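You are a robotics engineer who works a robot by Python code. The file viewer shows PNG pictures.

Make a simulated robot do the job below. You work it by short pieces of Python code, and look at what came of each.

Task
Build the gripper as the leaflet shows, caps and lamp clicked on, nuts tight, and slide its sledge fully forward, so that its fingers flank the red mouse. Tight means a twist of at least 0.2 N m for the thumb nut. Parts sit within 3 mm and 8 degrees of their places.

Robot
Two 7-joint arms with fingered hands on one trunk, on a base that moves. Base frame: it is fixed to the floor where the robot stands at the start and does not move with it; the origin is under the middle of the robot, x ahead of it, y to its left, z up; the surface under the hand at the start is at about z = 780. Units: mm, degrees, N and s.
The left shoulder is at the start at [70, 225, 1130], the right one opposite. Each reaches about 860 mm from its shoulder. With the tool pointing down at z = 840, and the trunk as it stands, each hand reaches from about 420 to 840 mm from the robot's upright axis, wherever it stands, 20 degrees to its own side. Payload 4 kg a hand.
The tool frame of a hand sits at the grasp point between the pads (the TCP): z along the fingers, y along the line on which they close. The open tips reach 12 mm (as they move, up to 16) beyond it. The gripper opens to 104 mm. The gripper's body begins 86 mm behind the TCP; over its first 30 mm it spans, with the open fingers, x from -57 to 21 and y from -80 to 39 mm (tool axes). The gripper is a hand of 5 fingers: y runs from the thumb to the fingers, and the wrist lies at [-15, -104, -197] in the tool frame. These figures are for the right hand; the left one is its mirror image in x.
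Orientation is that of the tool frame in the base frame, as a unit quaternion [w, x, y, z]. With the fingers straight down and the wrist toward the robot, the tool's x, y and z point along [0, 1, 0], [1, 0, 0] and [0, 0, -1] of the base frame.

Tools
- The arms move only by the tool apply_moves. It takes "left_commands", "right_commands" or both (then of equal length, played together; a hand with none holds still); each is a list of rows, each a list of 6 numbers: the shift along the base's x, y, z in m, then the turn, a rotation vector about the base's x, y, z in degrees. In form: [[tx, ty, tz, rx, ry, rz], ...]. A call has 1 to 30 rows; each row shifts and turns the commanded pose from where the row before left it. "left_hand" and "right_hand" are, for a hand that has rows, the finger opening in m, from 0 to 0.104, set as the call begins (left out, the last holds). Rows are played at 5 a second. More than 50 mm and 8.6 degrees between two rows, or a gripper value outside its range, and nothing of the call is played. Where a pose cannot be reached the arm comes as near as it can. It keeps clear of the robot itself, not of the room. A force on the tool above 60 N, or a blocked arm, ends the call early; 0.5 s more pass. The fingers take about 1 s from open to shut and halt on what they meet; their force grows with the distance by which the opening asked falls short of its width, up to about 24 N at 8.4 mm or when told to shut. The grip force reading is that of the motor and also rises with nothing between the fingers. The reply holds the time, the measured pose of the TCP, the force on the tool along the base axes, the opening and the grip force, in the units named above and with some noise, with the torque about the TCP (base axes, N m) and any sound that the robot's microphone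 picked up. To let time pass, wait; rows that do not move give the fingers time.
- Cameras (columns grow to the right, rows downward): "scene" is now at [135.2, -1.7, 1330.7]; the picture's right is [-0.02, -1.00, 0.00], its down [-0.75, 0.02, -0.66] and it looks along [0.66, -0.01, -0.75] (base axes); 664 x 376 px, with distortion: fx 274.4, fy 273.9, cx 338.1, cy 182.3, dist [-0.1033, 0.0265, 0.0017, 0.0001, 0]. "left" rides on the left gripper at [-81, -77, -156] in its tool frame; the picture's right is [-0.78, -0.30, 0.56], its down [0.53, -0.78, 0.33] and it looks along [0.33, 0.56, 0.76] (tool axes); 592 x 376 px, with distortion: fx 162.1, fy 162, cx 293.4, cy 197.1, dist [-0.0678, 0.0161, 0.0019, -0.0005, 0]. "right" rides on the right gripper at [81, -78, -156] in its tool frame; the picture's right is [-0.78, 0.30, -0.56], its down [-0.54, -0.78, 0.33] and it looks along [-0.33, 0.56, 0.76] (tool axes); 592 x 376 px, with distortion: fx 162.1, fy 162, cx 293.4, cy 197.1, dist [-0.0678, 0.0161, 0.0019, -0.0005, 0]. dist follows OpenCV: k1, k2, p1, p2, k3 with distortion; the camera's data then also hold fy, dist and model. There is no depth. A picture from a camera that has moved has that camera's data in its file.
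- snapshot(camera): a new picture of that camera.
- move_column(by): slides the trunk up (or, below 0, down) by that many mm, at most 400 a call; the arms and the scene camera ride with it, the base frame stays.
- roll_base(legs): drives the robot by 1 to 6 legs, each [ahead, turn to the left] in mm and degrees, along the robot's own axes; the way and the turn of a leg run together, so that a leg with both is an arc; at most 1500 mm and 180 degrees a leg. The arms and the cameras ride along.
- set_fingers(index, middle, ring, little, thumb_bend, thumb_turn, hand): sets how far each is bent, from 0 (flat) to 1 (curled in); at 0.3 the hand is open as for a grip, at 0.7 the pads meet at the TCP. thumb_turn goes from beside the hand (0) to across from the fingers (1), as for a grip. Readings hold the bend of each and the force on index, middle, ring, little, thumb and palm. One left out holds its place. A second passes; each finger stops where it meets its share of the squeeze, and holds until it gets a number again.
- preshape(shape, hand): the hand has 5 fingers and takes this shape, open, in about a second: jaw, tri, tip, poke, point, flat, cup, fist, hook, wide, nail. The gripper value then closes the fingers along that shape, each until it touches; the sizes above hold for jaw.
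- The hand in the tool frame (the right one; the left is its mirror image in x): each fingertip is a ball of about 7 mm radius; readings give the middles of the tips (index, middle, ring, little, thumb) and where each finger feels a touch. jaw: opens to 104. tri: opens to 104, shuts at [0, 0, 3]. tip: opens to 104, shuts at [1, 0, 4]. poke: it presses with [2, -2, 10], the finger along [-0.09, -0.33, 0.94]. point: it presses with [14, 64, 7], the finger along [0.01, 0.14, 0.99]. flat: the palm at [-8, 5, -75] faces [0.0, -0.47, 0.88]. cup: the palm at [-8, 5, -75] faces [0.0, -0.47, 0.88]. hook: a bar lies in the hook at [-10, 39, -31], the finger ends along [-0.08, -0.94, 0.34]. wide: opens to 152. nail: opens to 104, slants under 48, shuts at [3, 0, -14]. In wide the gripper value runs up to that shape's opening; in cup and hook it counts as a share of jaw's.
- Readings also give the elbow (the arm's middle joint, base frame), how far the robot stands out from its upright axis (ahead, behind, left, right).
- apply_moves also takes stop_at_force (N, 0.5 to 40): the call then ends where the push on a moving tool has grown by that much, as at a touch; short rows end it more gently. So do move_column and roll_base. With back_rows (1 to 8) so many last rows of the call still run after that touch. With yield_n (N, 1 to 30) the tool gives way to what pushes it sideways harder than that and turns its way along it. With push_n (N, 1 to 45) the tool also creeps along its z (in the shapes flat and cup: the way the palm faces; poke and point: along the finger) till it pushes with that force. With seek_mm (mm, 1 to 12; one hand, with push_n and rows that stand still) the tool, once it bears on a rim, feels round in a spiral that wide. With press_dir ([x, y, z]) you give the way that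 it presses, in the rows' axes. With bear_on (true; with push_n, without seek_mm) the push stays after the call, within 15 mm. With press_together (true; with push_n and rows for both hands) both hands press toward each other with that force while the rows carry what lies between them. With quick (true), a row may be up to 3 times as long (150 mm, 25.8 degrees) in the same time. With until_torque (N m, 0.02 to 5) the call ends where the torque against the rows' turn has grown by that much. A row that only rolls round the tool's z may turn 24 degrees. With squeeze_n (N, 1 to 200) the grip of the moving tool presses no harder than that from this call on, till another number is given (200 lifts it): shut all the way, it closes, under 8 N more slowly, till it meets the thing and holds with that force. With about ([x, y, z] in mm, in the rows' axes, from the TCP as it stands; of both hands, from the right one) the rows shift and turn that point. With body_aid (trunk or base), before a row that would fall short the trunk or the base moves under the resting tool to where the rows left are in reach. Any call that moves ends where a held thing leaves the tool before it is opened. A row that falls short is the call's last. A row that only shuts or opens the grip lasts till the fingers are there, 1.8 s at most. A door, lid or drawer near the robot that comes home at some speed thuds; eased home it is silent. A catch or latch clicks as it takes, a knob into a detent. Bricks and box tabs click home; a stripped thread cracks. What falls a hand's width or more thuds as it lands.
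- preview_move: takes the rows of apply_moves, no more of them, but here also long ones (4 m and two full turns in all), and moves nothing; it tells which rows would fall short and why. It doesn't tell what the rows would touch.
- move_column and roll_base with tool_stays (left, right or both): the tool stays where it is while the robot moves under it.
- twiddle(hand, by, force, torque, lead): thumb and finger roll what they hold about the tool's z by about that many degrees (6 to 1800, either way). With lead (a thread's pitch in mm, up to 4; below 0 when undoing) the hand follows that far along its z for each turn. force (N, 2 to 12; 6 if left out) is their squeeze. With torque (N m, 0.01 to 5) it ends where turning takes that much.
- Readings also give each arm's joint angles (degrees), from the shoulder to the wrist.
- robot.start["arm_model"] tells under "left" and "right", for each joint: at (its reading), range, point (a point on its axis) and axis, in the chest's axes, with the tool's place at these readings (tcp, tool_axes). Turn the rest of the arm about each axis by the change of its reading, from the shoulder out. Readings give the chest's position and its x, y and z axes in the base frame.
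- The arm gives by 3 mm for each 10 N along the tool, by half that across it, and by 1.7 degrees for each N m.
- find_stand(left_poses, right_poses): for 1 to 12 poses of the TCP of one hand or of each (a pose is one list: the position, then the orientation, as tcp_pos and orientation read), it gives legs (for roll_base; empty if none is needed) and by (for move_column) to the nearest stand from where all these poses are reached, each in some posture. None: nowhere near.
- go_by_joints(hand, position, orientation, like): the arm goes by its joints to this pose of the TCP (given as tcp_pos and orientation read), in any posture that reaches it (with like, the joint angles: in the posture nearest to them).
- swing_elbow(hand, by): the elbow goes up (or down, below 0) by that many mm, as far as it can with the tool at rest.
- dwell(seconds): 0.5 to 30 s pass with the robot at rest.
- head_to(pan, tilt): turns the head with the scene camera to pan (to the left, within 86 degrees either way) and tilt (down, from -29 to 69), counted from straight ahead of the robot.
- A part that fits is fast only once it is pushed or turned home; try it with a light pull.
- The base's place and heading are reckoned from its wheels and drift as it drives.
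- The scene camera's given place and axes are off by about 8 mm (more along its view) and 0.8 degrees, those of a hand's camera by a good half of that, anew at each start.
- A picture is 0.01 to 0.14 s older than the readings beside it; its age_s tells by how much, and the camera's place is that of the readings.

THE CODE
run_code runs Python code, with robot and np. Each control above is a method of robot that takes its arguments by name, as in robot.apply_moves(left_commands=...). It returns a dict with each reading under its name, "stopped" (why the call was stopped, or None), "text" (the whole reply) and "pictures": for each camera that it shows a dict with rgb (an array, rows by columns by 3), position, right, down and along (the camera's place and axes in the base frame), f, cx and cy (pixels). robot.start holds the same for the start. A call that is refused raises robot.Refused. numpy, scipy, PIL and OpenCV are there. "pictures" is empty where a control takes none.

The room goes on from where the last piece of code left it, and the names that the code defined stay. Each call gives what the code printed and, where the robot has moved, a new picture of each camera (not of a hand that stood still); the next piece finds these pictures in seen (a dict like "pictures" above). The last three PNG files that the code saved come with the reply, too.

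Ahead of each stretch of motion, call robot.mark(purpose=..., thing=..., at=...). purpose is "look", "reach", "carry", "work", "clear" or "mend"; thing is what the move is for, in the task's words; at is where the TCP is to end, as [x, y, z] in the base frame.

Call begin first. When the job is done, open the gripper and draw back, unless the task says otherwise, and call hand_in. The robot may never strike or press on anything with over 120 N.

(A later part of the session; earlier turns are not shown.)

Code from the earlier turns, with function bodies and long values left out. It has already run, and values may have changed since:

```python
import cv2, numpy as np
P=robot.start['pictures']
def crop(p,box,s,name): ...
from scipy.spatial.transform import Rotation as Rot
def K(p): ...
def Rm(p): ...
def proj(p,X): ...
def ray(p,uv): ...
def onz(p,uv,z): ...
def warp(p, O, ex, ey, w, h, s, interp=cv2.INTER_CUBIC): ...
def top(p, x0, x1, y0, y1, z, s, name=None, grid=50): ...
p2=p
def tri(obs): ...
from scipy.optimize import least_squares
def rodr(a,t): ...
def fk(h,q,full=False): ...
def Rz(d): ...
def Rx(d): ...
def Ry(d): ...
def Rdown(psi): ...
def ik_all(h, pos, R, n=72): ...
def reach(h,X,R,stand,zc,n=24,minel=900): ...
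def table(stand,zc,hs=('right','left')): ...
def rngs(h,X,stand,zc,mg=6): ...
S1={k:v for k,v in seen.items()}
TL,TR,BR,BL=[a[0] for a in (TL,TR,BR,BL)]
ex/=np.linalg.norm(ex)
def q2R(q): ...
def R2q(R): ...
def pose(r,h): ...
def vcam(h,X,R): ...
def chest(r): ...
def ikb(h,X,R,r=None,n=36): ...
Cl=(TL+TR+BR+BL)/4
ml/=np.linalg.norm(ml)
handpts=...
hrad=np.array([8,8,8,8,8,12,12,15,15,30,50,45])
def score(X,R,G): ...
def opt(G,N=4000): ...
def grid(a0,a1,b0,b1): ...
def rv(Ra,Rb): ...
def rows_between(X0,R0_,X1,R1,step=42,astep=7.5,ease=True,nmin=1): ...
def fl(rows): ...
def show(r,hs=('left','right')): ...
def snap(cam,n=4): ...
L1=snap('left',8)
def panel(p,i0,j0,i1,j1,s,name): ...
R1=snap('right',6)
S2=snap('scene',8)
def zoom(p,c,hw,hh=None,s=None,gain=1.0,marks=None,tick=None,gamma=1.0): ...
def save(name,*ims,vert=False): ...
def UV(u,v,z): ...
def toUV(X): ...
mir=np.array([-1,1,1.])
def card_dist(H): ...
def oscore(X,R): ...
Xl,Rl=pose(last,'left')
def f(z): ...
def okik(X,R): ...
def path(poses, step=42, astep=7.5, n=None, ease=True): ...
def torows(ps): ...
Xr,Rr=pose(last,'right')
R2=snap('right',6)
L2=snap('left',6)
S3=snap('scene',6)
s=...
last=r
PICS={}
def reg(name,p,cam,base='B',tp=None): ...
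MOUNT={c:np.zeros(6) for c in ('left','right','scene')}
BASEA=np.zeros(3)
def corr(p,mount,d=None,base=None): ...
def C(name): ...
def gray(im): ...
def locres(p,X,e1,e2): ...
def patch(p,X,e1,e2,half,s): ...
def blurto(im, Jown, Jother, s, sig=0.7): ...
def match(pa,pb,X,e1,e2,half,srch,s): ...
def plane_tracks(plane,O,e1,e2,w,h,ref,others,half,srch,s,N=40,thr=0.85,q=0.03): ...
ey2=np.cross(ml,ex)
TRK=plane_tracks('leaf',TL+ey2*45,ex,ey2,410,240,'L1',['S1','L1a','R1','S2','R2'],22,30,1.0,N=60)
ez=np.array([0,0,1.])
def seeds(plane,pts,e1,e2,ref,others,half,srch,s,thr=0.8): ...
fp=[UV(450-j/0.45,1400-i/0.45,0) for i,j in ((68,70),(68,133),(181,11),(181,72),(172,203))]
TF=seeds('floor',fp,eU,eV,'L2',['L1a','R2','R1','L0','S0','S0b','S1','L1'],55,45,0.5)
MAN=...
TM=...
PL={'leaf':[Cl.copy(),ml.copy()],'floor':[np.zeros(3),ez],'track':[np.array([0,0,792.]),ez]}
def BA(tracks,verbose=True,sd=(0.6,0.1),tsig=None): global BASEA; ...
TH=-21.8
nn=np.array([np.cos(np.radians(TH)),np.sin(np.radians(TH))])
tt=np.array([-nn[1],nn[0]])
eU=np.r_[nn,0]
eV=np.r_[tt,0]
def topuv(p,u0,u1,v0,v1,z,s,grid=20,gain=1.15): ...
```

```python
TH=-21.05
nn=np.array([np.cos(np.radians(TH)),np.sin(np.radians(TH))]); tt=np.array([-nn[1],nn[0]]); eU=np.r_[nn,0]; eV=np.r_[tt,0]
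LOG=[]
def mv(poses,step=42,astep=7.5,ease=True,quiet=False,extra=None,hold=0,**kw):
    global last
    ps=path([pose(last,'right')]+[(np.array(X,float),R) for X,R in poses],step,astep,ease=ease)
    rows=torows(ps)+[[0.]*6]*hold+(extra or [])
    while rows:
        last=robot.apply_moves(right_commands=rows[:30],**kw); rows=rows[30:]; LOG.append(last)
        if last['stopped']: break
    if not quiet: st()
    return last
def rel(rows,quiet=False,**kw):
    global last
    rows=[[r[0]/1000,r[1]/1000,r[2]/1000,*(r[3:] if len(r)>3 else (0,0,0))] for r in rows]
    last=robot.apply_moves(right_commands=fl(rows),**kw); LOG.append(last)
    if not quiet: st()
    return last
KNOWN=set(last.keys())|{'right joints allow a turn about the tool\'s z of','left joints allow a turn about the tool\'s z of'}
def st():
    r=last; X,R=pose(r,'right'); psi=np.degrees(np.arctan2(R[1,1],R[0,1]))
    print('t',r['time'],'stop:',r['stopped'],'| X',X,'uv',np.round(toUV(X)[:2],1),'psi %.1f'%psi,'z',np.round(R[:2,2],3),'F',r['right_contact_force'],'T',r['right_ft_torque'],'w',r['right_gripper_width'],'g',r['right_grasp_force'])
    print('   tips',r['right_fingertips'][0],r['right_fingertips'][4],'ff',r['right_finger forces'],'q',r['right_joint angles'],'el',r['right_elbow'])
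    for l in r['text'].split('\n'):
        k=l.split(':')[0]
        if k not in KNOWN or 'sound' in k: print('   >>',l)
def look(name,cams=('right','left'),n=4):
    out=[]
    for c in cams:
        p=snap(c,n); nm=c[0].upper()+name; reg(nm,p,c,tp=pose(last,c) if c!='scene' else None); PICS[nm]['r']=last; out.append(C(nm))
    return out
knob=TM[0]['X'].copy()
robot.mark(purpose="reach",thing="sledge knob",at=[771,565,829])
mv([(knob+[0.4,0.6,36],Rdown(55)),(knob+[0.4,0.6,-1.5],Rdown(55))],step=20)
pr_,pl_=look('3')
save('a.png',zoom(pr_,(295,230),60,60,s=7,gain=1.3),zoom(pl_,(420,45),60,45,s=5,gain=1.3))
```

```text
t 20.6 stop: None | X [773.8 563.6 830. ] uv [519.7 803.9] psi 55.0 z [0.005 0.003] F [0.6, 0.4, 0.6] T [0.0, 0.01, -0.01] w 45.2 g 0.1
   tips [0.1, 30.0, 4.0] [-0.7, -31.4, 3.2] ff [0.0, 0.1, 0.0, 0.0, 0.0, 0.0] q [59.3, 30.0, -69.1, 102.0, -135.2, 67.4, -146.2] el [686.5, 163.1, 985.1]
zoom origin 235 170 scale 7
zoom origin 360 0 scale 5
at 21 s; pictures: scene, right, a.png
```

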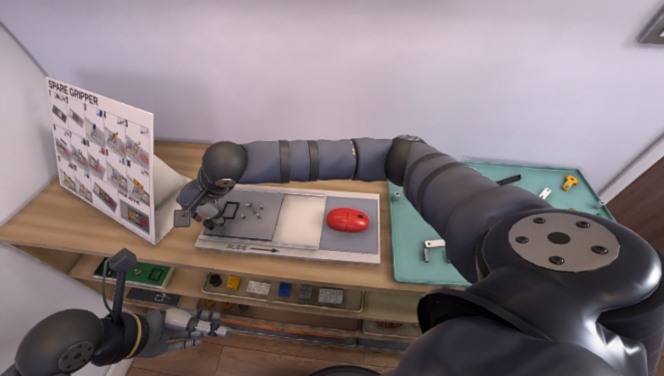

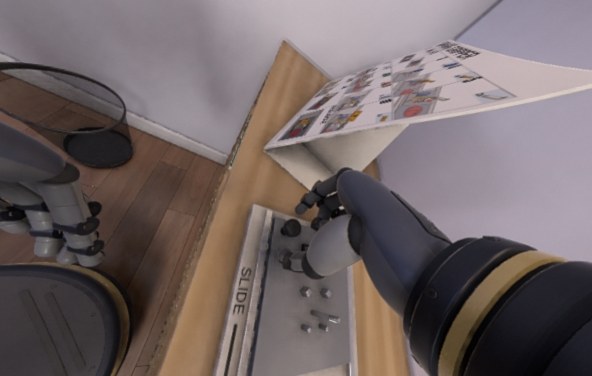

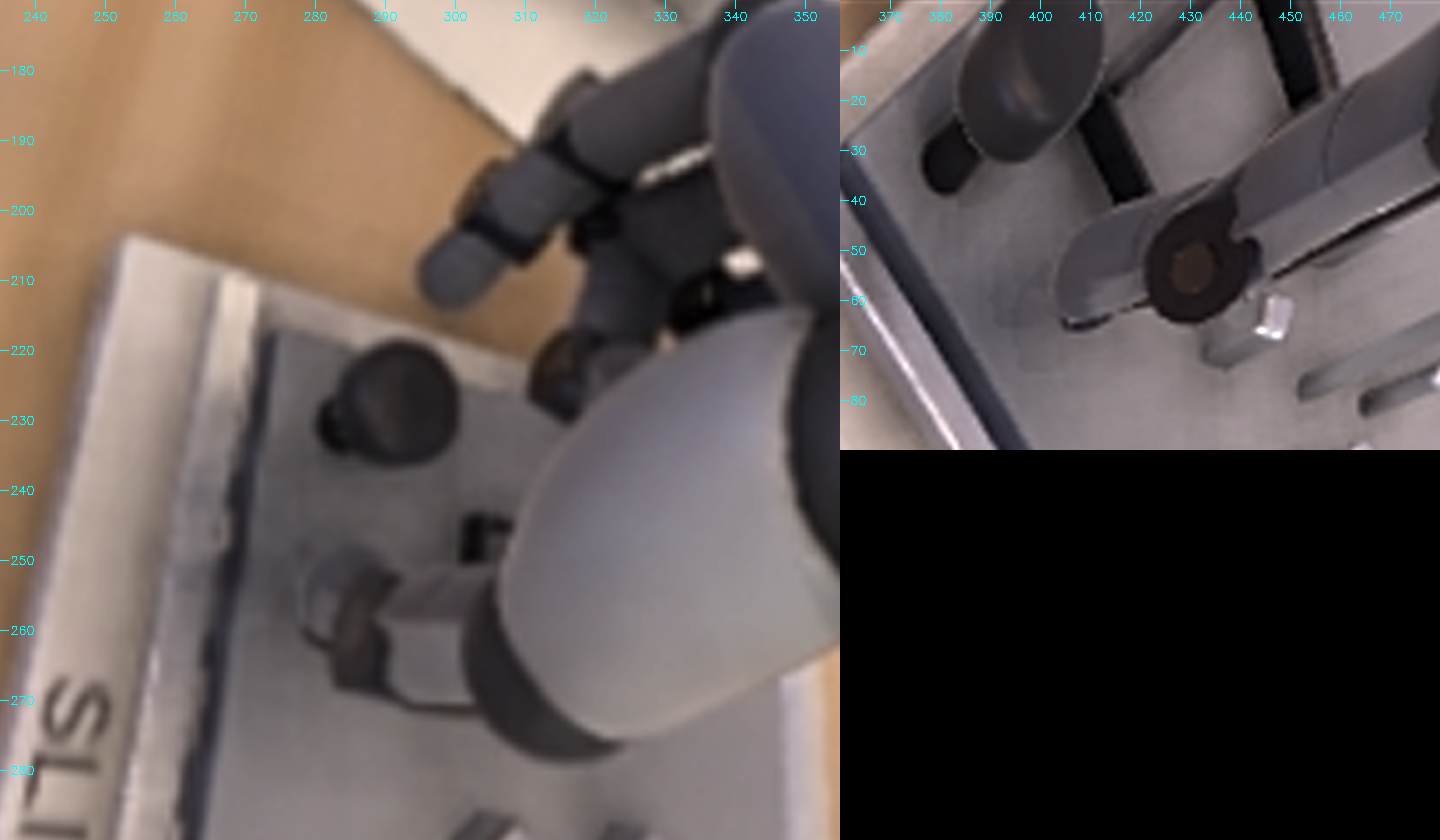

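```python
def tipsW(r=None):
    r=r or last; X,R=pose(r,'right'); T=np.array(r['right_fingertips']); return X+T[0]@R.T,X+T[4]@R.T
def circ(p,X,rad,n=None):
    if n is None: n=X-p['position']
    n=np.array(n,float)/np.linalg.norm(n); a=np.cross(n,[0.3,0.8,0.1]); a/=np.linalg.norm(a); b=np.cross(n,a); t=np.linspace(0,2*np.pi,33)[:,None]
    return proj(p,X+rad*(np.cos(t)*a+np.sin(t)*b))
ti,th=tipsW()
save('a.png',zoom(pr_,(295,235),35,35,s=10,gain=1.5,marks=[circ(pr_,ti,7),circ(pr_,th,7),circ(pr_,knob,10,ez)]),zoom(pl_,(410,40),40,40,s=9,gain=1.3,marks=[circ(pl_,th,7),circ(pl_,knob,10,ez)]))
robot.mark(purpose="work",thing="sledge",at=[735,471,829])
rel([[-1.7,1.2,-1],[0,0,0],[0,0,0],[0,0,0]],right_hand=0.0,squeeze_n=12)
d=-eV
rel([d*5]+[d*15]*5+[d*8]*4,stop_at_force=9)
pr_,pl_=look('4')
crop(pl_,(340,0,592,260),4,'b.png')
```

```text
zoom origin 260 200 scale 10
zoom origin 370 0 scale 9
t 21.9 stop: None | X [770.1 565.9 830.1] uv [515.4 804.7] psi 55.0 z [0.003 0.003] F [-0.8, 0.5, 0.8] T [-0.02, 0.02, -0.03] w 16.7 g 3.6
   tips [-0.1, 19.1, 4.1] [-0.4, -15.1, 2.7] ff [0.8, 0.0, 0.0, 0.0, 1.1, 0.1] q [59.3, 29.9, -69.2, 102.2, -135.4, 67.6, -145.9] el [685.7, 164.4, 984.5]
   >> right_touch: [[-1.0, 12.7, 6.0], -, -, -, [-1.4, -7.7, 5.0]]
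t 27.0 stop: stopped in row 10 (right hand): the force on the tool changed by as much as was asked; the commanded pose now lies on the row's line, as far along as the tool got | X [735.9 471.  831. ] uv [517.6 703.9] psi 55.1 z [0.009 0.008] F [0.7, 4.1, 2.8] T [0.01, 0.02, 0.07] w 17.1 g 12.2
   tips [0.5, 17.9, 4.1] [0.9, -10.9, 1.8] ff [12.3, 0.0, 0.0, 0.0, 9.6, 0.1] q [53.4, 47.1, -66.9, 120.7, -134.8, 66.5, -143.7] el [657.0, 65.8, 993.8]
   >> right_touch: [[-0.2, 14.2, 4.8], -, -, -, [0.8, -5.9, 3.1]]
   >> stopped in row 10 (right hand): the force on the tool changed by as much as was asked; the commanded pose now lies on the row's line, as far along as the tool got
at 27 s; pictures: scene, right, a.png, b.png
```

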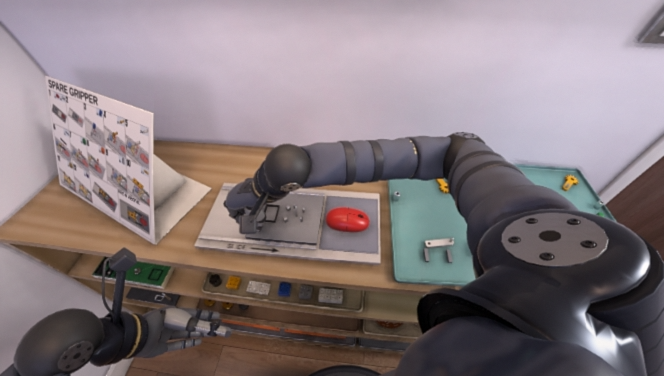

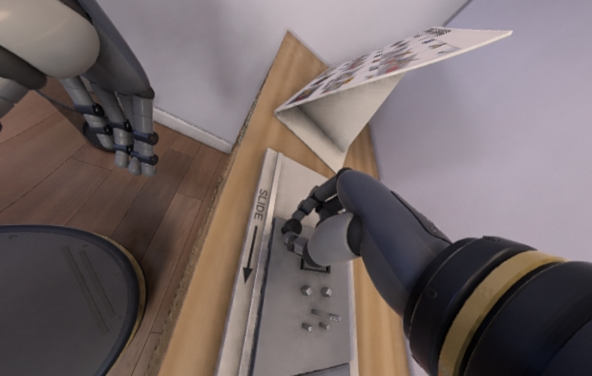

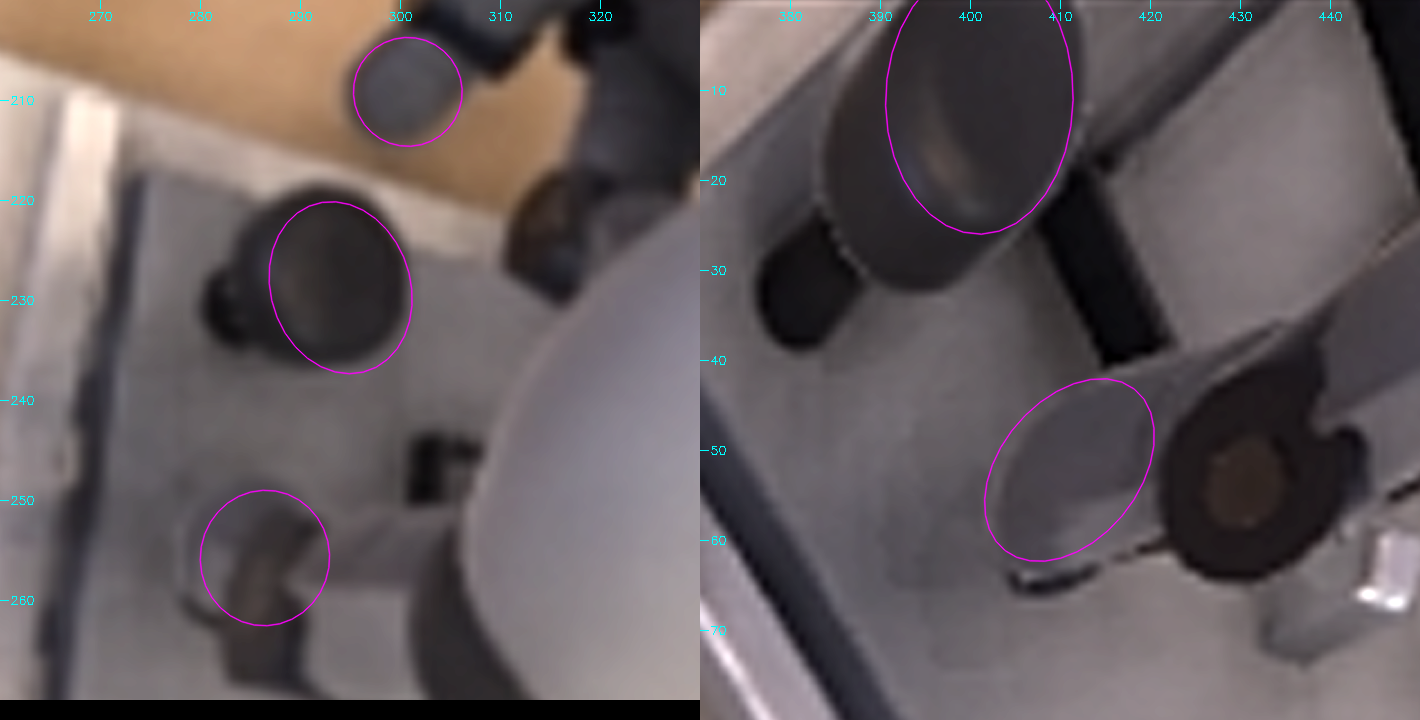

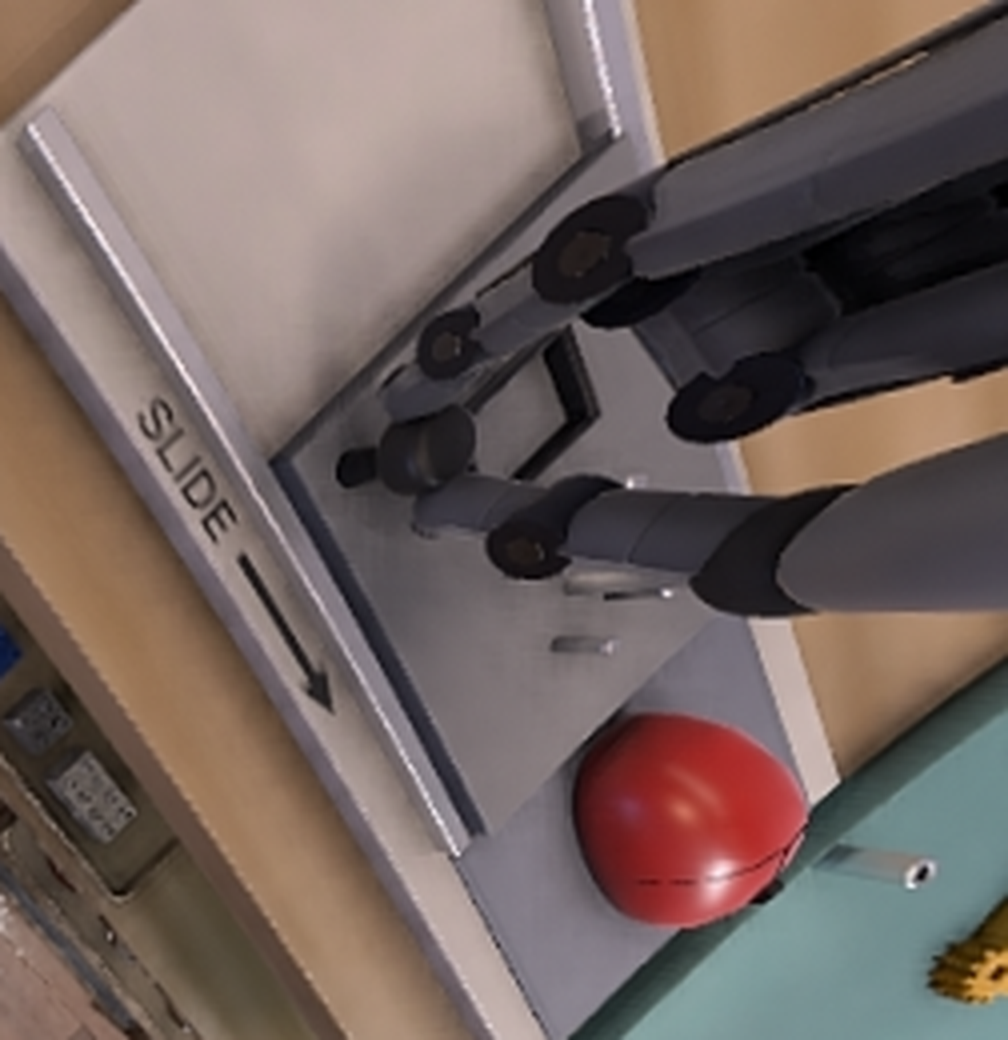

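```python
S4,=look('4',('scene',))
save('a.png',topuv(C('L2'),460,680,400,850,807,3.0),topuv(C('L4'),460,680,400,850,807,3.0),vert=True)
save('b.png',topuv(C('R4'),460,680,400,850,807,3.0),topuv(C('S4'),460,680,400,850,807,3.0),vert=True)
print(PICS['L2']['p']['position'],PICS['L3']['p']['position'],PICS['L4']['p']['position'],PICS['L4']['p']['along'],PICS['L2']['p']['along'])
```

```text
[610.9 617.7 971. ] [610.9 618.1 971.3] [610.9 619.7 972.3] [-0.11101869 -0.26448775 -0.9579776 ] [-0.11122254 -0.26461948 -0.95791757]
at 27 s; pictures: a.png, b.png
```

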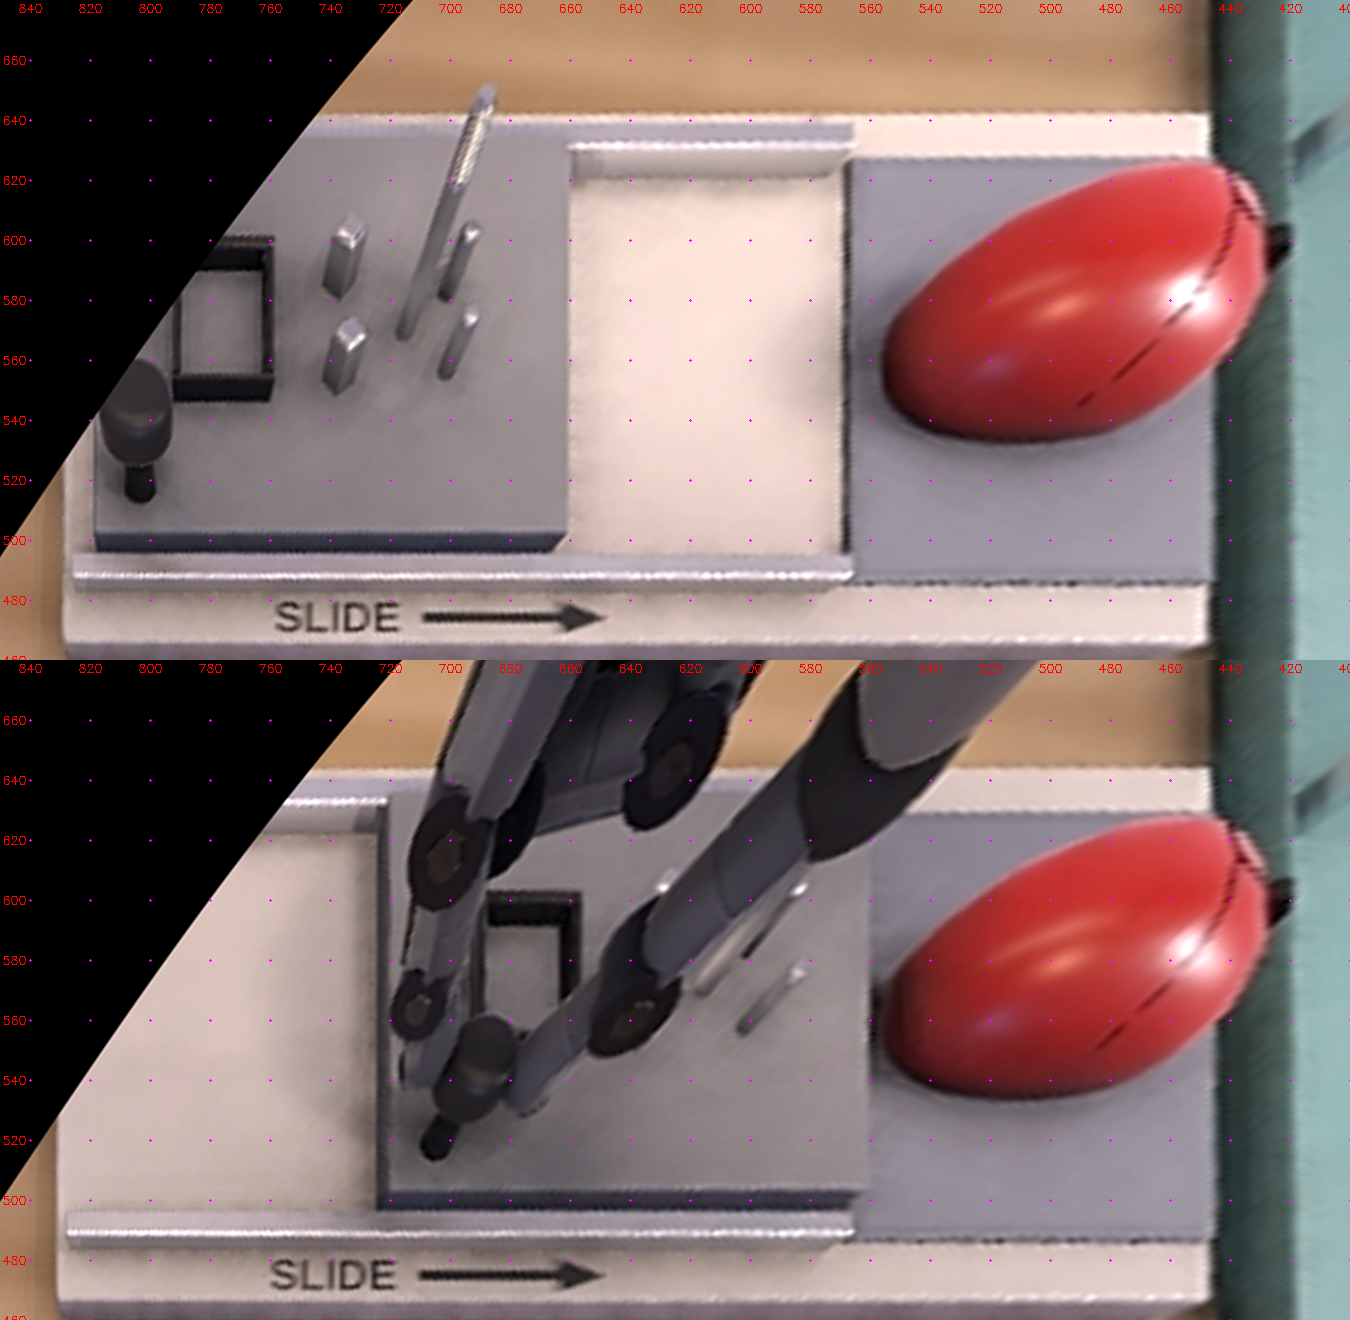

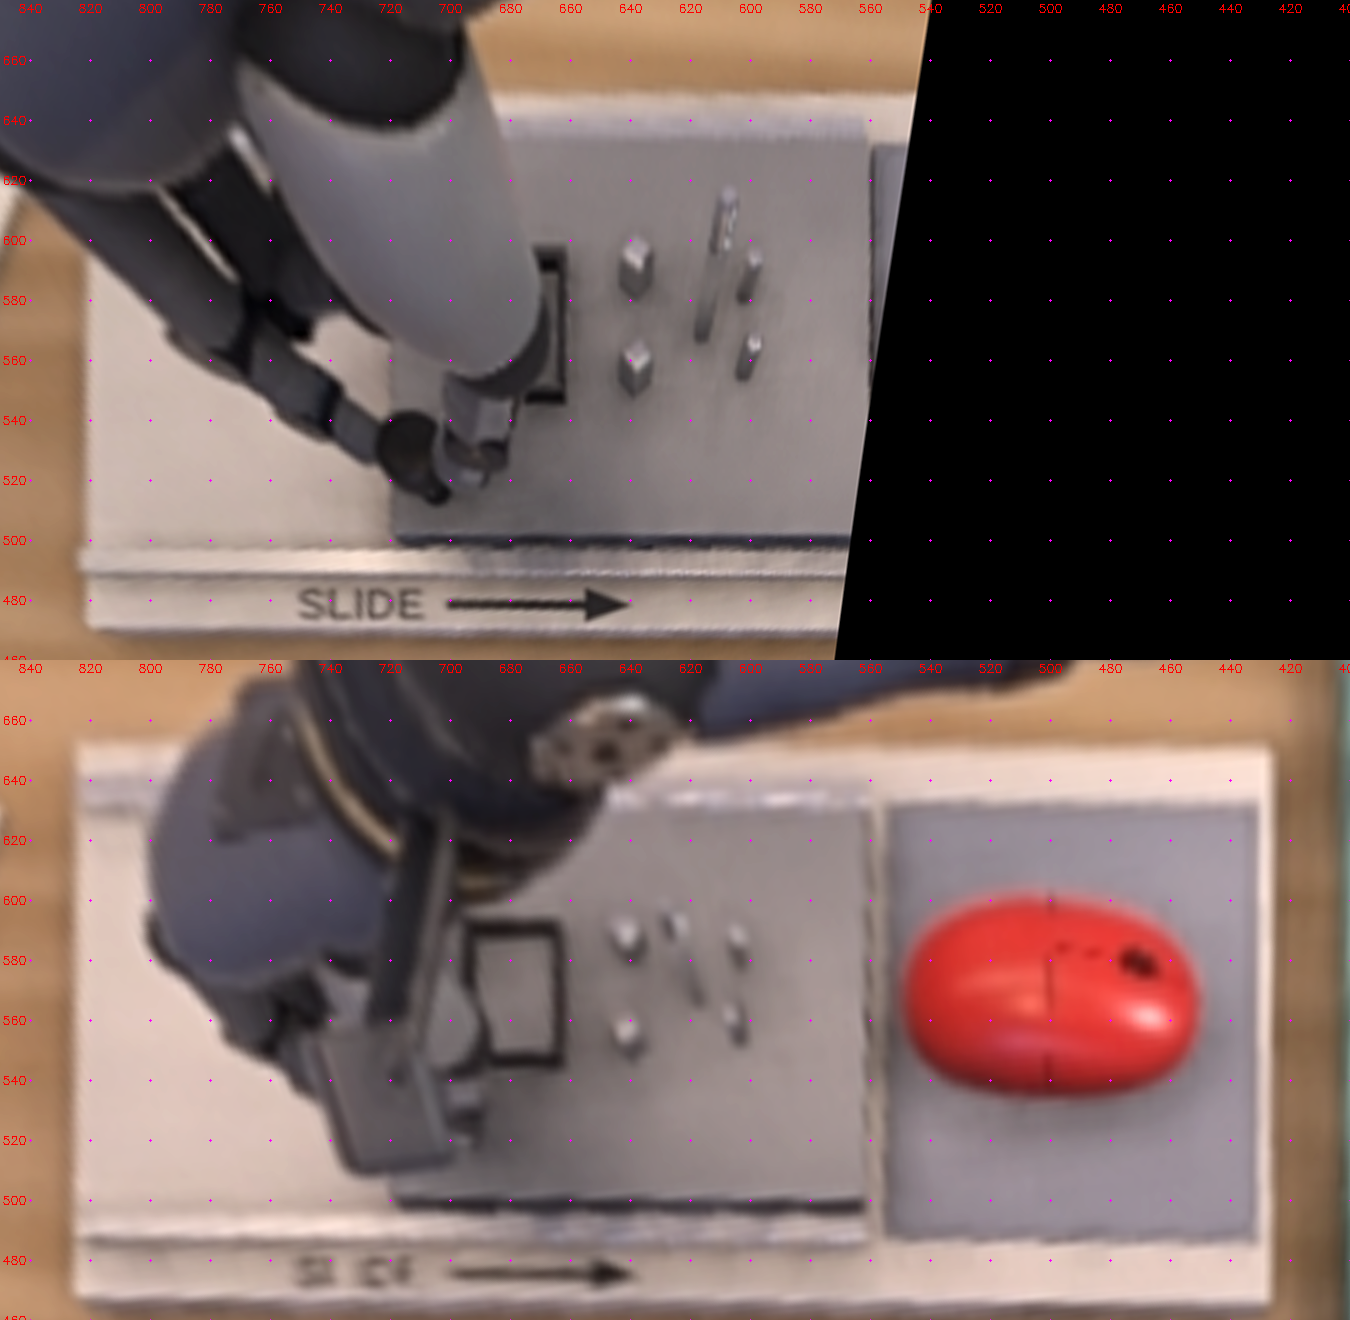

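```python
a=gray(PICS['L2']['p']['rgb'])[60:260,330:420]; b=gray(PICS['L4']['p']['rgb'])[60:260,330:420]
print('raw shift L2->L4',cv2.phaseCorrelate(a,b,cv2.createHanningWindow((90,200),cv2.CV_32F)))
c0,Rc=chest(last)
def marg(X,psi,zc,sgn,minel=900):
    s=ik_all('right',Rc.T@(np.array(X,float)-[c0[0],c0[1],zc]),Rc.T@Rdown(psi),24)
    s=[t for t in s if t[1][2]+zc>minel and (t[1][1]<-170 or t[1][0]>250) and t[0][5]*sgn>0 and t[0][0]>-40 and t[0][1]<100]
    return max([t[2] for t in s],default=-1)
pts2={'servoP':UV(567,677,830),'armF':UV(605,620,815),'tipF':UV(613,508,830),'cap1':(852,55,800),'armA':(775,-17,795),'lamp':(742,-105,800),'fingA':(725,-185,795),'linkA':(650,-278,795),'armB':(668,-382,795),'spacer':(570,-395,805),'cap4':(548,-378,800),'plate':(465,-318,795),'fingB':(455,-130,795),'or2':(528,-110,800),'servo':(560,0,805),'linkB':(605,80,795),'sp2':(755,120,805)}
psis=list(range(-180,180,15))
for zc in (1040,1130,1220):
    print('zc',zc,'    '+''.join('%5d'%p for p in psis))
    for k,X in pts2.items():
        print('%-11s'%k+''.join('%5d'%v if v>0 else '    .' for v in [marg(X,p,zc,-1) for p in psis]))
```

```text
raw shift L2->L4 ((-0.03347865803640104, -0.00632667117110941), 0.9174796962738037)
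zc 1040      -180 -165 -150 -135 -120 -105  -90  -75  -60  -45  -30  -15    0   15   30   45   60   75   90  105  120  135  150  165
servoP        18   17   12    9    4    0    2   10   16   20   24   22   21   19   19   21   25   30   36   43   43   37   27   25
armF          20   17   13   11    1    .    3    9   18   20   17   19   17   16   17   20   25   30   37   43   42   33   27   23
tipF          15   11   12   10    2    .    0   10    9   12    8    5    4    5    8   13   18   24   30   35   36   28   25   21
cap1          13   20   21   16   14   12   13   12   17   31   30   30   33   31   41   44   42   42   32   24   19   11   11   12
armA          21   28   23   19   18   16   16   23   22   21   21   23   27   32   33   30   27   19   28   27   18   10   15   18
lamp          23   28   33   30   27   29   29   29   27   26   28   32   37   40   33   29   25   23   15   17   15    9   16   20
fingA         22   27   38   42   40   39   39   38   37   38   40   44   43   39   32   34   26   24   17   10    0    6   11   16
linkA         26   33   42   49   52   51   47   45   46   48   48   39   35   33   26   20   14    .    .    .    .    .    4   16
armB           .    .   13   39   51   53   52   50   48   49   50   42   23    .    .    .    .    .    .    .    .    .    .    .
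spacer         .   27   41   49   51   50   52   52   53   46   38   31   25    .    .    .    .    .    .    .    .    .    .    .
cap4          24   36   44   50   49   51   52   51   53   43   38   29   22   17    .    .    .    .    .    .    .    .    .    .
plate         38   45   48   49   45   42   41   42   43   35   29   21   13    9    4    1    1    .    .    .    7   14   21   27
fingB         27   21   15   10    6    3    1    2    4    8   13   18   10    3    .    1    7   16   21   25   26   30   32   32
or2           31   26   20   14    9    5    2    1    2    5    9   15   18    9    6    1    2    8   17   21   26   25   31   32
servo         20   15   11    5    0    .    .    .    .    .    .    .    0    5    3    1    5   10   18   23   27   28   26   23
linkB         16   13   11    7    4    .    .    .    .    .    .    .    .    .    0    .    1    5   11   18   23   24   24   20
sp2           16   11    6    3    1    4    7    5    5    9    7    7    8   12   17   22   18   26   32   29   30   17   16   18
zc 1130      -180 -165 -150 -135 -120 -105  -90  -75  -60  -45  -30  -15    0   15   30   45   60   75   90  105  120  135  150  165
servoP        23   23   19   13    7    .    .    5   12   20   20   25   24   22   22   24   28   33   39   46   49   42   32   31
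armF          22   21   19   10    4    .    0    7   13   17   22   23   21   20   21   24   29   34   40   47   48   38   33   29
tipF          21   16   15   11    5    .    .    7   12   15   11    9    8    9   12   16   21   27   33   38   42   33   34   27
cap1          19   24   24   18   16   15   19   25   32   36   34   35   37   41   47   47   52   46   37   31   24   21   16   14
armA          25   30   25   21   22   20   21   20   26   26   26   28   31   30   35   35   32   34   33   32   24   18   19   24
lamp          28   32   34   33   30   31   27   29   31   31   33   32   31   36   31   30   25   25   19   23   16   17   19   25
fingA         27   32   43   42   39   38   38   39   39   42   36   35   35   36   29   29   20   23   20   12    8    5   12   21
linkA         28   37   42   45   49   49   47   44   41   36   36   37   37   34   36   32    8    .    .    .    .    .    .   16
armB           .    .    .   29   45   50   50   47   45   45   43   34    .    .    .    .    .    .    .    .    .    .    .    .
spacer         .   11   39   41   45   42   43   42   42   39   37   33   17    .    .    .    .    .    .    .    .    .    .    .
cap4           .   36   40   40   43   41   41   44   39   38   36   30   26    .    .    .    .    .    .    .    .    .    .    .
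plate         31   36   36   38   41   42   39   41   45   48   40   34   28    7   18   12    .    .    .    .    .    7   17   25
fingB         31   26   20   16   11    9    8    8   10   14   19   15    9    0    .    1   10   16   24   32   33   32   33   33
or2           36   31   25   20   15   11    8    7    8   11   15   20   14    8    .    .    2   11   17   26   32   31   33   35
servo         24   20   15   11    6    1    .    .    .    .    .    1    5    4    .    0    6   13   20   27   29   28   30   28
linkB         21   13   15   11    3    1    0    .    .    .    .    .    .    2    7    4    3    7   14   20   24   23   22   25
sp2           17   13   10    8    5    4   12   15   17   14   12   12   13   17   21   27   33   35   37   39   36   32   25   21
zc 1220      -180 -165 -150 -135 -120 -105  -90  -75  -60  -45  -30  -15    0   15   30   45   60   75   90  105  120  135  150  165
servoP        28   23   19   13    4    .    .    5   13   20   24   29   32   30   30   32   36   41   46   53   52   47   37   35
armF          26   23   18   10    1    .    2    7   16   22   27   30   30   29   30   33   37   42   49   55   52   43   37   33
tipF          26   22   19   12    4    .    1    6   16   21   20   18   17   18   20   24   29   34   40   46   46   40   39   32
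cap1          18   24   28   23   19   22   26   31   38   45   43   44   46   50   54   55   54   47   41   33   26   22   14    8
armA          28   30   29   24   20   23   27   33   37   36   36   38   41   46   44   41   39   42   37   35   28   24   18   22
lamp          26   34   37   32   28   28   28   35   41   40   42   44   42   41   39   37   34   37   33   26   22   14   17   23
fingA         24   33   40   42   39   36   40   42   42   47   48   47   42   41   37   35   36   19    .    .    .    .    .   11
linkA         16   34   39   44   48   46   45   44   46   46   44   44   40   37   31    .    .    .    .    .    .    .    .    .
armB           .    .    .    .   27   40   47   49   48   42   31    .    .    .    .    .    .    .    .    .    .    .    .    .
spacer         .    .   16   38   45   50   50   51   49   47   39   19    .    .    .    .    .    .    .    .    .    .    .    .
cap4           .    .   36   43   50   47   48   51   49   46   44   34    .    .    .    .    .    .    .    .    .    .    .    .
plate         26   35   35   38   40   40   41   39   40   41   36   33   36   30   19    .    .    .    .    .    .    .   20   19
fingB         32   31   29   26   22   20   19   19   19   15   13   17   22   25   18   10    6    9   16   16   15   20   24   25
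or2           33   33   29   27   25   21   19   18   19   21   18   21   25   29   24   16    9    9   15   16   18   24   25   29
servo         22   20   18   16   14   11    9    7    7    7    9   12   16   20   25   23   15   13   18   19   20   22   28   27
linkB         26   23   18   14    8    1   13    9    7    6    6    8   10   14   18   22   26   18   23   25   29   34   23   36
sp2           22   17   12    8    4    6   13   21   26   23   22   22   23   26   31   36   41   43   50   44   41   37   30   26
at 27 s; pictures: none, as the robot has not moved
```

```python
save('a.png',topuv(C('R0'),430,830,-220,420,795,2.3))
save('b.png',topuv(C('S3'),430,630,150,420,795,2.6),topuv(C('L2'),430,630,150,420,795,2.6))
c0,Rc=chest(last)
def iksel(X,R,zc,sgn=-1,n=72):
    s=ik_all('right',Rc.T@(np.array(X,float)-[c0[0],c0[1],zc]),Rc.T@R,n)
    s=[t for t in s if t[1][2]+zc>900 and (t[1][1]<-170 or t[1][0]>250) and t[0][5]*sgn>0 and t[0][0]>-40 and t[0][1]<100]
    return max(s,key=lambda t:t[2])
qa=min(ik_all('right',Rc.T@(np.array([736,471,970.])-[c0[0],c0[1],1220]),Rc.T@Rdown(55),144),key=lambda t:np.abs(t[0]-last['right_joint angles']).max())[0]
qb,eb,mb=iksel([570,5,880],Rdown(-32),1220); print(np.round(qa),np.round(qb),mb)
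for k in np.linspace(0,1,11):
    X,R,pp,_=fk('right',qa+(qb-qa)*k,True); X=Rc@X+[c0[0],c0[1],1220]; R=Rc@R; H=X+(handpts*mir)@R.T
    print(np.round(toUV(X)),'maxu',round((H[:,:2]@nn+hrad).max()),'minz',round((H[:,2]-hrad).min()),'maxz',round((H[:,2]+hrad).max()),'elbow',np.round(toUV(Rc@pp[3]+[c0[0],c0[1],1220])))
```

```text
Traceback (most recent call last):
  File "code32", line 3, in <module>
    save('b.png',topuv(C('S3'),430,630,150,420,795,2.6),topuv(C('L2'),430,630,150,420,795,2.6))
                       ~^^^^^^
  File "code25", line 20, in C
    e=PICS[name]; return corr(e['p'],MOUNT[e['cam']],e['d'],BASEA if e['base']=='A' else None)
      ~~~~^^^^^^
KeyError: 'S3'
at 27 s; pictures: a.png
```

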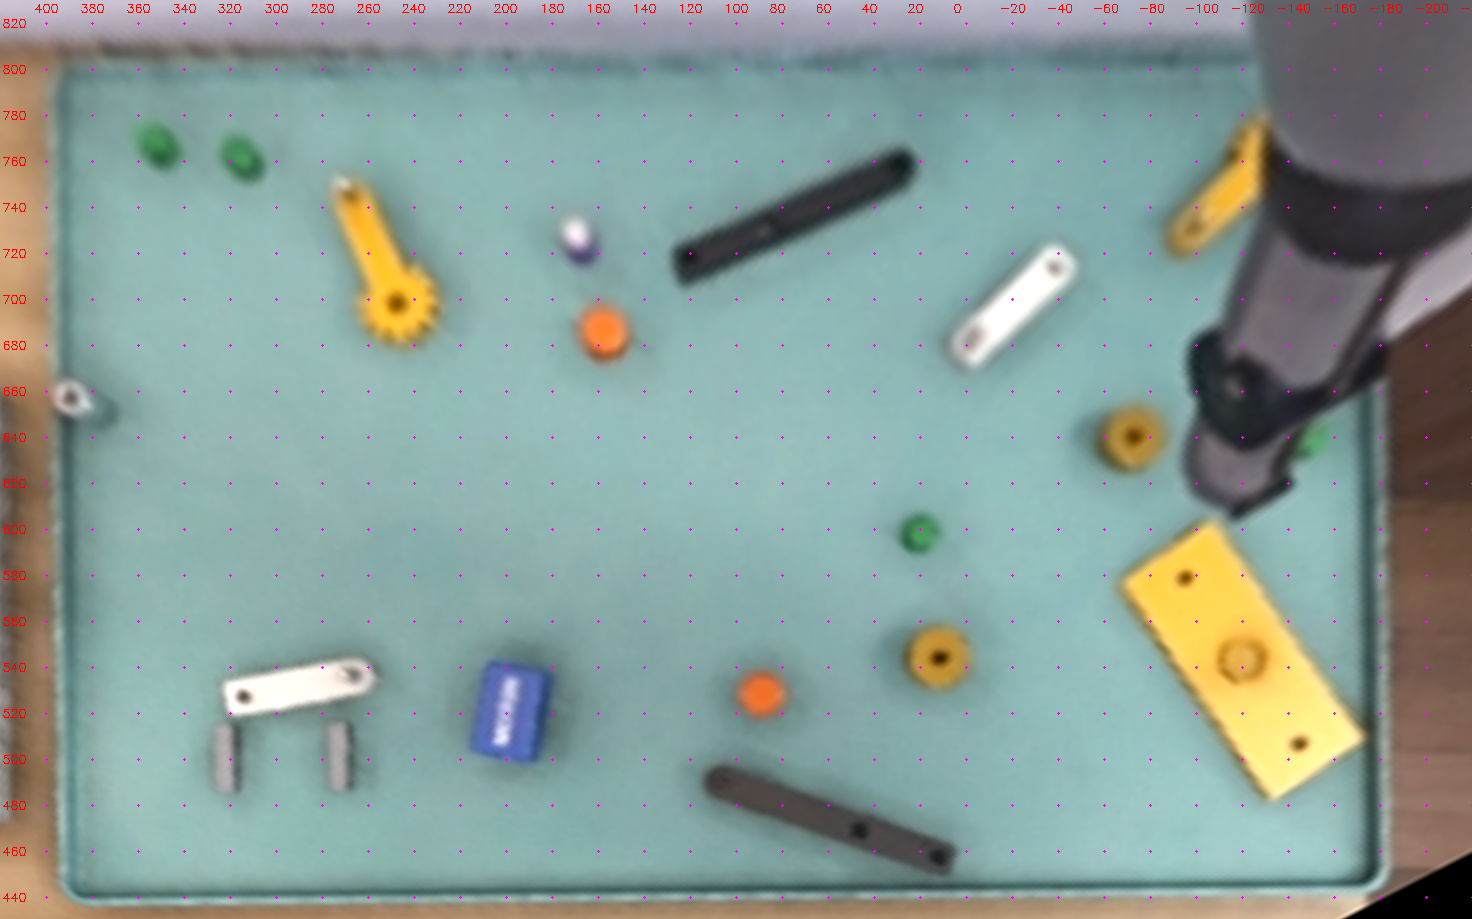

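```python
reg('S3',S3,'scene')
c0,Rc=chest(last)
def iksel(X,R,zc,sgn=-1,n=72):
    s=ik_all('right',Rc.T@(np.array(X,float)-[c0[0],c0[1],zc]),Rc.T@R,n)
    s=[t for t in s if t[1][2]+zc>900 and (t[1][1]<-170 or t[1][0]>250) and t[0][5]*sgn>0 and t[0][0]>-40 and t[0][1]<100]
    return max(s,key=lambda t:t[2])
qa=min(ik_all('right',Rc.T@(np.array([736,471,970.])-[c0[0],c0[1],1220]),Rc.T@Rdown(55),144),key=lambda t:np.abs(t[0]-last['right_joint angles']).max())[0]
for tgt,psi in (([570,5,880],-32),([680,250,950],10),([700,330,960],30)):
  qb,eb,mb=iksel(tgt,Rdown(psi),1220); print(np.round(qa),np.round(qb),mb)
  for k in np.linspace(0,1,9):
    X,R,pp,_=fk('right',qa+(qb-qa)*k,True); X=Rc@X+[c0[0],c0[1],1220]; R=Rc@R; H=X+(handpts*mir)@R.T
    print(np.round(toUV(X)),'maxu',round((H[:,:2]@nn+hrad).max()),'minz',round((H[:,2]-hrad).min()),'maxz',round((H[:,2]+hrad).max()),'maxv',round((H[:,:2]@tt+hrad).max()),'elbow',np.round(toUV(Rc@pp[3]+[c0[0],c0[1],1220])))
```

```text
Traceback (most recent call last):
  File "code33", line 10, in <module>
    qb,eb,mb=iksel(tgt,Rdown(psi),1220); print(np.round(qa),np.round(qb),mb)
             ~~~~~^^^^^^^^^^^^^^^^^^^^^
  File "code33", line 7, in iksel
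    return max(s,key=lambda t:t[2])
ValueError: max() iterable argument is empty
at 27 s; pictures: none, as the robot has not moved
```

```python
need={'servo':((560,-2,815),-29),'servoP':(UV(567,677,830),-21),'armA':((775,-17,800),93),'armAP':(UV(605,620,818),29),'armB':((668,-382,800),-157),'armBP':(UV(530,620,818),-71),
'linkB':((605,80,800),-10),'linkA':((650,-278,800),-157),'linkAP':(UV(535,586,818),-71),'fingA':((725,-185,800),3),'fingB':((455,-130,800),141),'fingNP':(UV(515,570,828),-16),'tipN':(UV(522,508,840),-16),'plate':((465,-318,800),-79),'nutR':(UV(567,703,860),-21),'or2':((528,-110,805),-21),'spacer':((570,-395,810),-45)}
def marg2(X,R,stand,zc):
    Rb=Rz(stand[2]); s=ik_all('right',Rb.T@(np.array(X,float)-[stand[0],stand[1],zc]),Rb.T@R,18)
    return max([t[2] for t in s if t[1][2]+zc>900 and (t[1][1]<-170 or t[1][0]>250) and t[0][5]<0 and t[0][0]>-40 and t[0][1]<100],default=-1)
print(' '*22+''.join('%7s'%k for k in need))
for back,hd in ((0,21.3),(80,21.3),(0,0),(0,10),(0,40)):
    for zc in (1130,1220,1300):
        stand=(246-back*0.932,395-back*0.363,hd)
        print('%3d %5.1f %5d       '%(back,hd,zc)+''.join('%7d'%min(marg2(np.array(X)+[0,0,dz],Rdown(p),stand,zc) for dz in (0,50)) for X,p in need.values()))
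```

```text
servo servoP   armA  armAP   armB  armBP  linkB  linkA linkAP  fingA  fingB fingNP   tipN  plate   nutR    or2 spacer
  0  21.3  1130            -1     19     26     18     -1     -1     -1     36     -1     36     33      2     -1     42     22     14     40
  0  21.3  1220             1     21     38     24     -1     -1      0     35     -1     40     22      8     -1     36     20     19     42
  0  21.3  1300            13     27     41     33     -1      1     13     23      0     44     18     18     10     39     25     19     32
 80  21.3  1130            -1     23     32     35     -1      9     -1     30      7     36     27     17      8     39     24     12     41
 80  21.3  1220             4     28     35     41     -1      9      6     30      9     44     21     22     13     35     27     19     46
 80  21.3  1300            15     34      9     49     -1     12     17     -1     10     53     20     29     22     39     33     23     38
  0   0.0  1130            -1     25     32     36     -1      9     -1     31      8     51     28     18      9     37     22     10     43
  0   0.0  1220             3     26     35     42     -1      9      5     33      9     63     27     23     14     38     23     17     51
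  0   0.0  1300            14     27     18     49     -1     12     17     -1     10     59     24     27     23     44     23     27     43
  0  10.0  1130            -1     23     33     27     -1      4     -1     33      3     35     30     10      1     38     26     10     39
  0  10.0  1220             1     25     37     33     -1      4      2     37      3     42     23     16      7     38     23     18     44
  0  10.0  1300            12     31     36     42     -1      5     14     14      3     52     24     25     16     39     29     24     41
  0  40.0  1130             1     11      5      6     -1     -1     -1     23     -1     33     24     -1     -1      9     11     12     -1
  0  40.0  1220             8     17      5     13     -1      0      4     25      1     36      3     -1     -1     23     16     19     -1
  0  40.0  1300             7     22     17     23     -1      1      3     -1      2     37      5      8      2     26     21     19     -1
at 27 s; pictures: none, as the robot has not moved
```

```python
need['armB23']=((668,-382,800),23); need['linkA23']=((650,-278,800),23)
print(' '*22+''.join('%7s'%k for k in need))
for back,hd in ((0,0),(0,-10),(0,-21),(-0,-32)):
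    for zc in (1050,1130,1220,1280):
        stand=(246-back*0.932,395-back*0.363,hd)
        print('%3d %5.1f %5d       '%(back,hd,zc)+''.join('%7d'%min(marg2(np.array(X)+[0,0,dz],Rdown(p),stand,zc) for dz in (0,50)) for X,p in need.values()))
for zc in (1130,1180,1220,1280):
    print(zc,[ (tl,round(marg2((668,-382,800),Rdown(-157)@Ry(tl),(246,395,-5),zc))) for tl in (-25,-15,0,15,25)])
```

```text
servo servoP   armA  armAP   armB  armBP  linkB  linkA linkAP  fingA  fingB fingNP   tipN  plate   nutR    or2 spacer armB23linkA23
  0   0.0  1050            -1     26     28     35     -1     13     -1     28     13     49     21     18      8     35     23      8     46     -1     33
  0   0.0  1130            -1     25     32     36     -1      9     -1     31      8     51     28     18      9     37     22     10     43     -1     43
  0   0.0  1220             3     26     35     42     -1      9      5     33      9     63     27     23     14     38     23     17     51     -1     45
  0   0.0  1280            11     26     28     48     -1     12     14     -1     10     63     24     25     21     43     23     25     48     -1     30
  0 -10.0  1050            -1     18     26     42     -1      9      0     26     12     55     20     26     16     32     13     10     50     -1     42
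  0 -10.0  1130            -1     17     30     41     -1      8      2     30     11     61     23     25     17     31     14     12     56     -1     48
  0 -10.0  1220             7     17     24     39     -1      8     11     -1     11     66     21     28     22     42     13     19     57     -1     40
  0 -10.0  1280            15     16     -1     37     -1      7     19     -1     11     56     22     29     28     43     11     26     45     -1     19
  0 -21.0  1050             5      5     18     27     -1     -1      8     12      3     55     10     23     25     40      0     15     53     -1     42
  0 -21.0  1130             6      5     -1     26     -1     -1     10     -1      4     62     11     21     26     36      0     17     60     -1     42
  0 -21.0  1220            13      4     -1     24     -1     -1     18     -1      3     55     16     22     30     48     -1     24     49     -1     23
  0 -21.0  1280            20      2     -1     22     -1     -1     25     -1      3     43     20     24     30     55     -1     31     36     -1     -1
  0 -32.0  1050            13     -1     -1     12     -1     -1     17     -1     -1     56     13     13     23     30     -1     22     54     -1     29
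  0 -32.0  1130            15     -1     -1     12     -1     -1     19     -1     -1     52     16     13     22     43     -1     24     49     -1     16
  0 -32.0  1220            21     -1     -1      9     -1     -1     26     -1     -1     38     18     14     24     53     -1     31     34     -1     -1
  0 -32.0  1280            28     -1     -1      7     -1     -1     33     -1     -1     14     17     15     25     58     -1     37     -1     -1     -1
1130 [(-25, -1), (-15, -1), (0, -1), (15, -1), (25, 35)]
1180 [(-25, -1), (-15, -1), (0, -1), (15, -1), (25, 23)]
1220 [(-25, -1), (-15, -1), (0, -1), (15, -1), (25, -1)]
1280 [(-25, -1), (-15, -1), (0, -1), (15, -1), (25, -1)]
at 27 s; pictures: none, as the robot has not moved
```

```python
ZC=1290
qa=np.array(last['right_joint angles'])
for tgt,psi in (([572,8,870],-29),([640,150,930],0)):
  qb,eb,mb=iksel(tgt,Rdown(psi),ZC); print(np.round(qa),np.round(qb),mb)
  for k in np.linspace(0,1,9):
    X,R,pp,_=fk('right',qa+(qb-qa)*k,True); X=Rc@X+[c0[0],c0[1],ZC]; R=Rc@R; H=X+(handpts*mir)@R.T
    print(np.round(toUV(X)),'maxu',round((H[:,:2]@nn+hrad).max()),'minz',round((H[:,2]-hrad).min()),'maxz',round((H[:,2]+hrad).max()),'maxv',round((H[:,:2]@tt+hrad).max()),'elbow',np.round(toUV(Rc@pp[3]+[c0[0],c0[1],ZC])))
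s=ik_all('right',Rc.T@(np.array([572,8,870.])-[c0[0],c0[1],ZC]),Rc.T@Rdown(-29),36)
for q,e,m in s:
    if q[5]<0: print(np.round(q),np.round(toUV(Rc@e+[c0[0],c0[1],ZC])),round(m))
```

```text
[  53.   47.  -67.  121. -135.   66. -144.] [159.  76. 112. 134. -22. -65. 161.] 10.311014445688443
[516. 703. 991.] maxu 594 minz 980 maxz 1237 maxv 786 elbow [ 589.  299. 1155.]
[ 533.  768. 1307.] maxu 646 minz 1274 maxz 1456 maxv 817 elbow [ 609.  294. 1216.]
[ 457.  628. 1620.] maxu 578 minz 1469 maxz 1664 maxv 681 elbow [ 614.  275. 1273.]
[ 314.  340. 1754.] maxu 489 minz 1528 maxz 1801 maxv 439 elbow [ 607.  247. 1319.]
[ 183.   56. 1656.] maxu 402 minz 1483 maxz 1710 maxv 186 elbow [ 591.  213. 1349.]
[ 128. -104. 1405.] maxu 344 minz 1335 maxz 1527 maxv 96 elbow [ 571.  180. 1364.]
[ 175. -108. 1118.] maxu 340 minz 1035 maxz 1296 maxv 85 elbow [ 553.  151. 1364.]
[324.  24. 908.] maxu 439 minz 857 maxz 1167 maxv 180 elbow [ 539.  130. 1356.]
[531. 213. 870.] maxu 614 minz 858 maxz 1117 maxv 334 elbow [ 530.  116. 1343.]
Traceback (most recent call last):
  File "code36", line 5, in <module>
    qb,eb,mb=iksel(tgt,Rdown(psi),ZC); print(np.round(qa),np.round(qb),mb)
             ~~~~~^^^^^^^^^^^^^^^^^^^
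  File "code33", line 7, in iksel
    return max(s,key=lambda t:t[2])
ValueError: max() iterable argument is empty
at 27 s; pictures: none, as the robot has not moved
```

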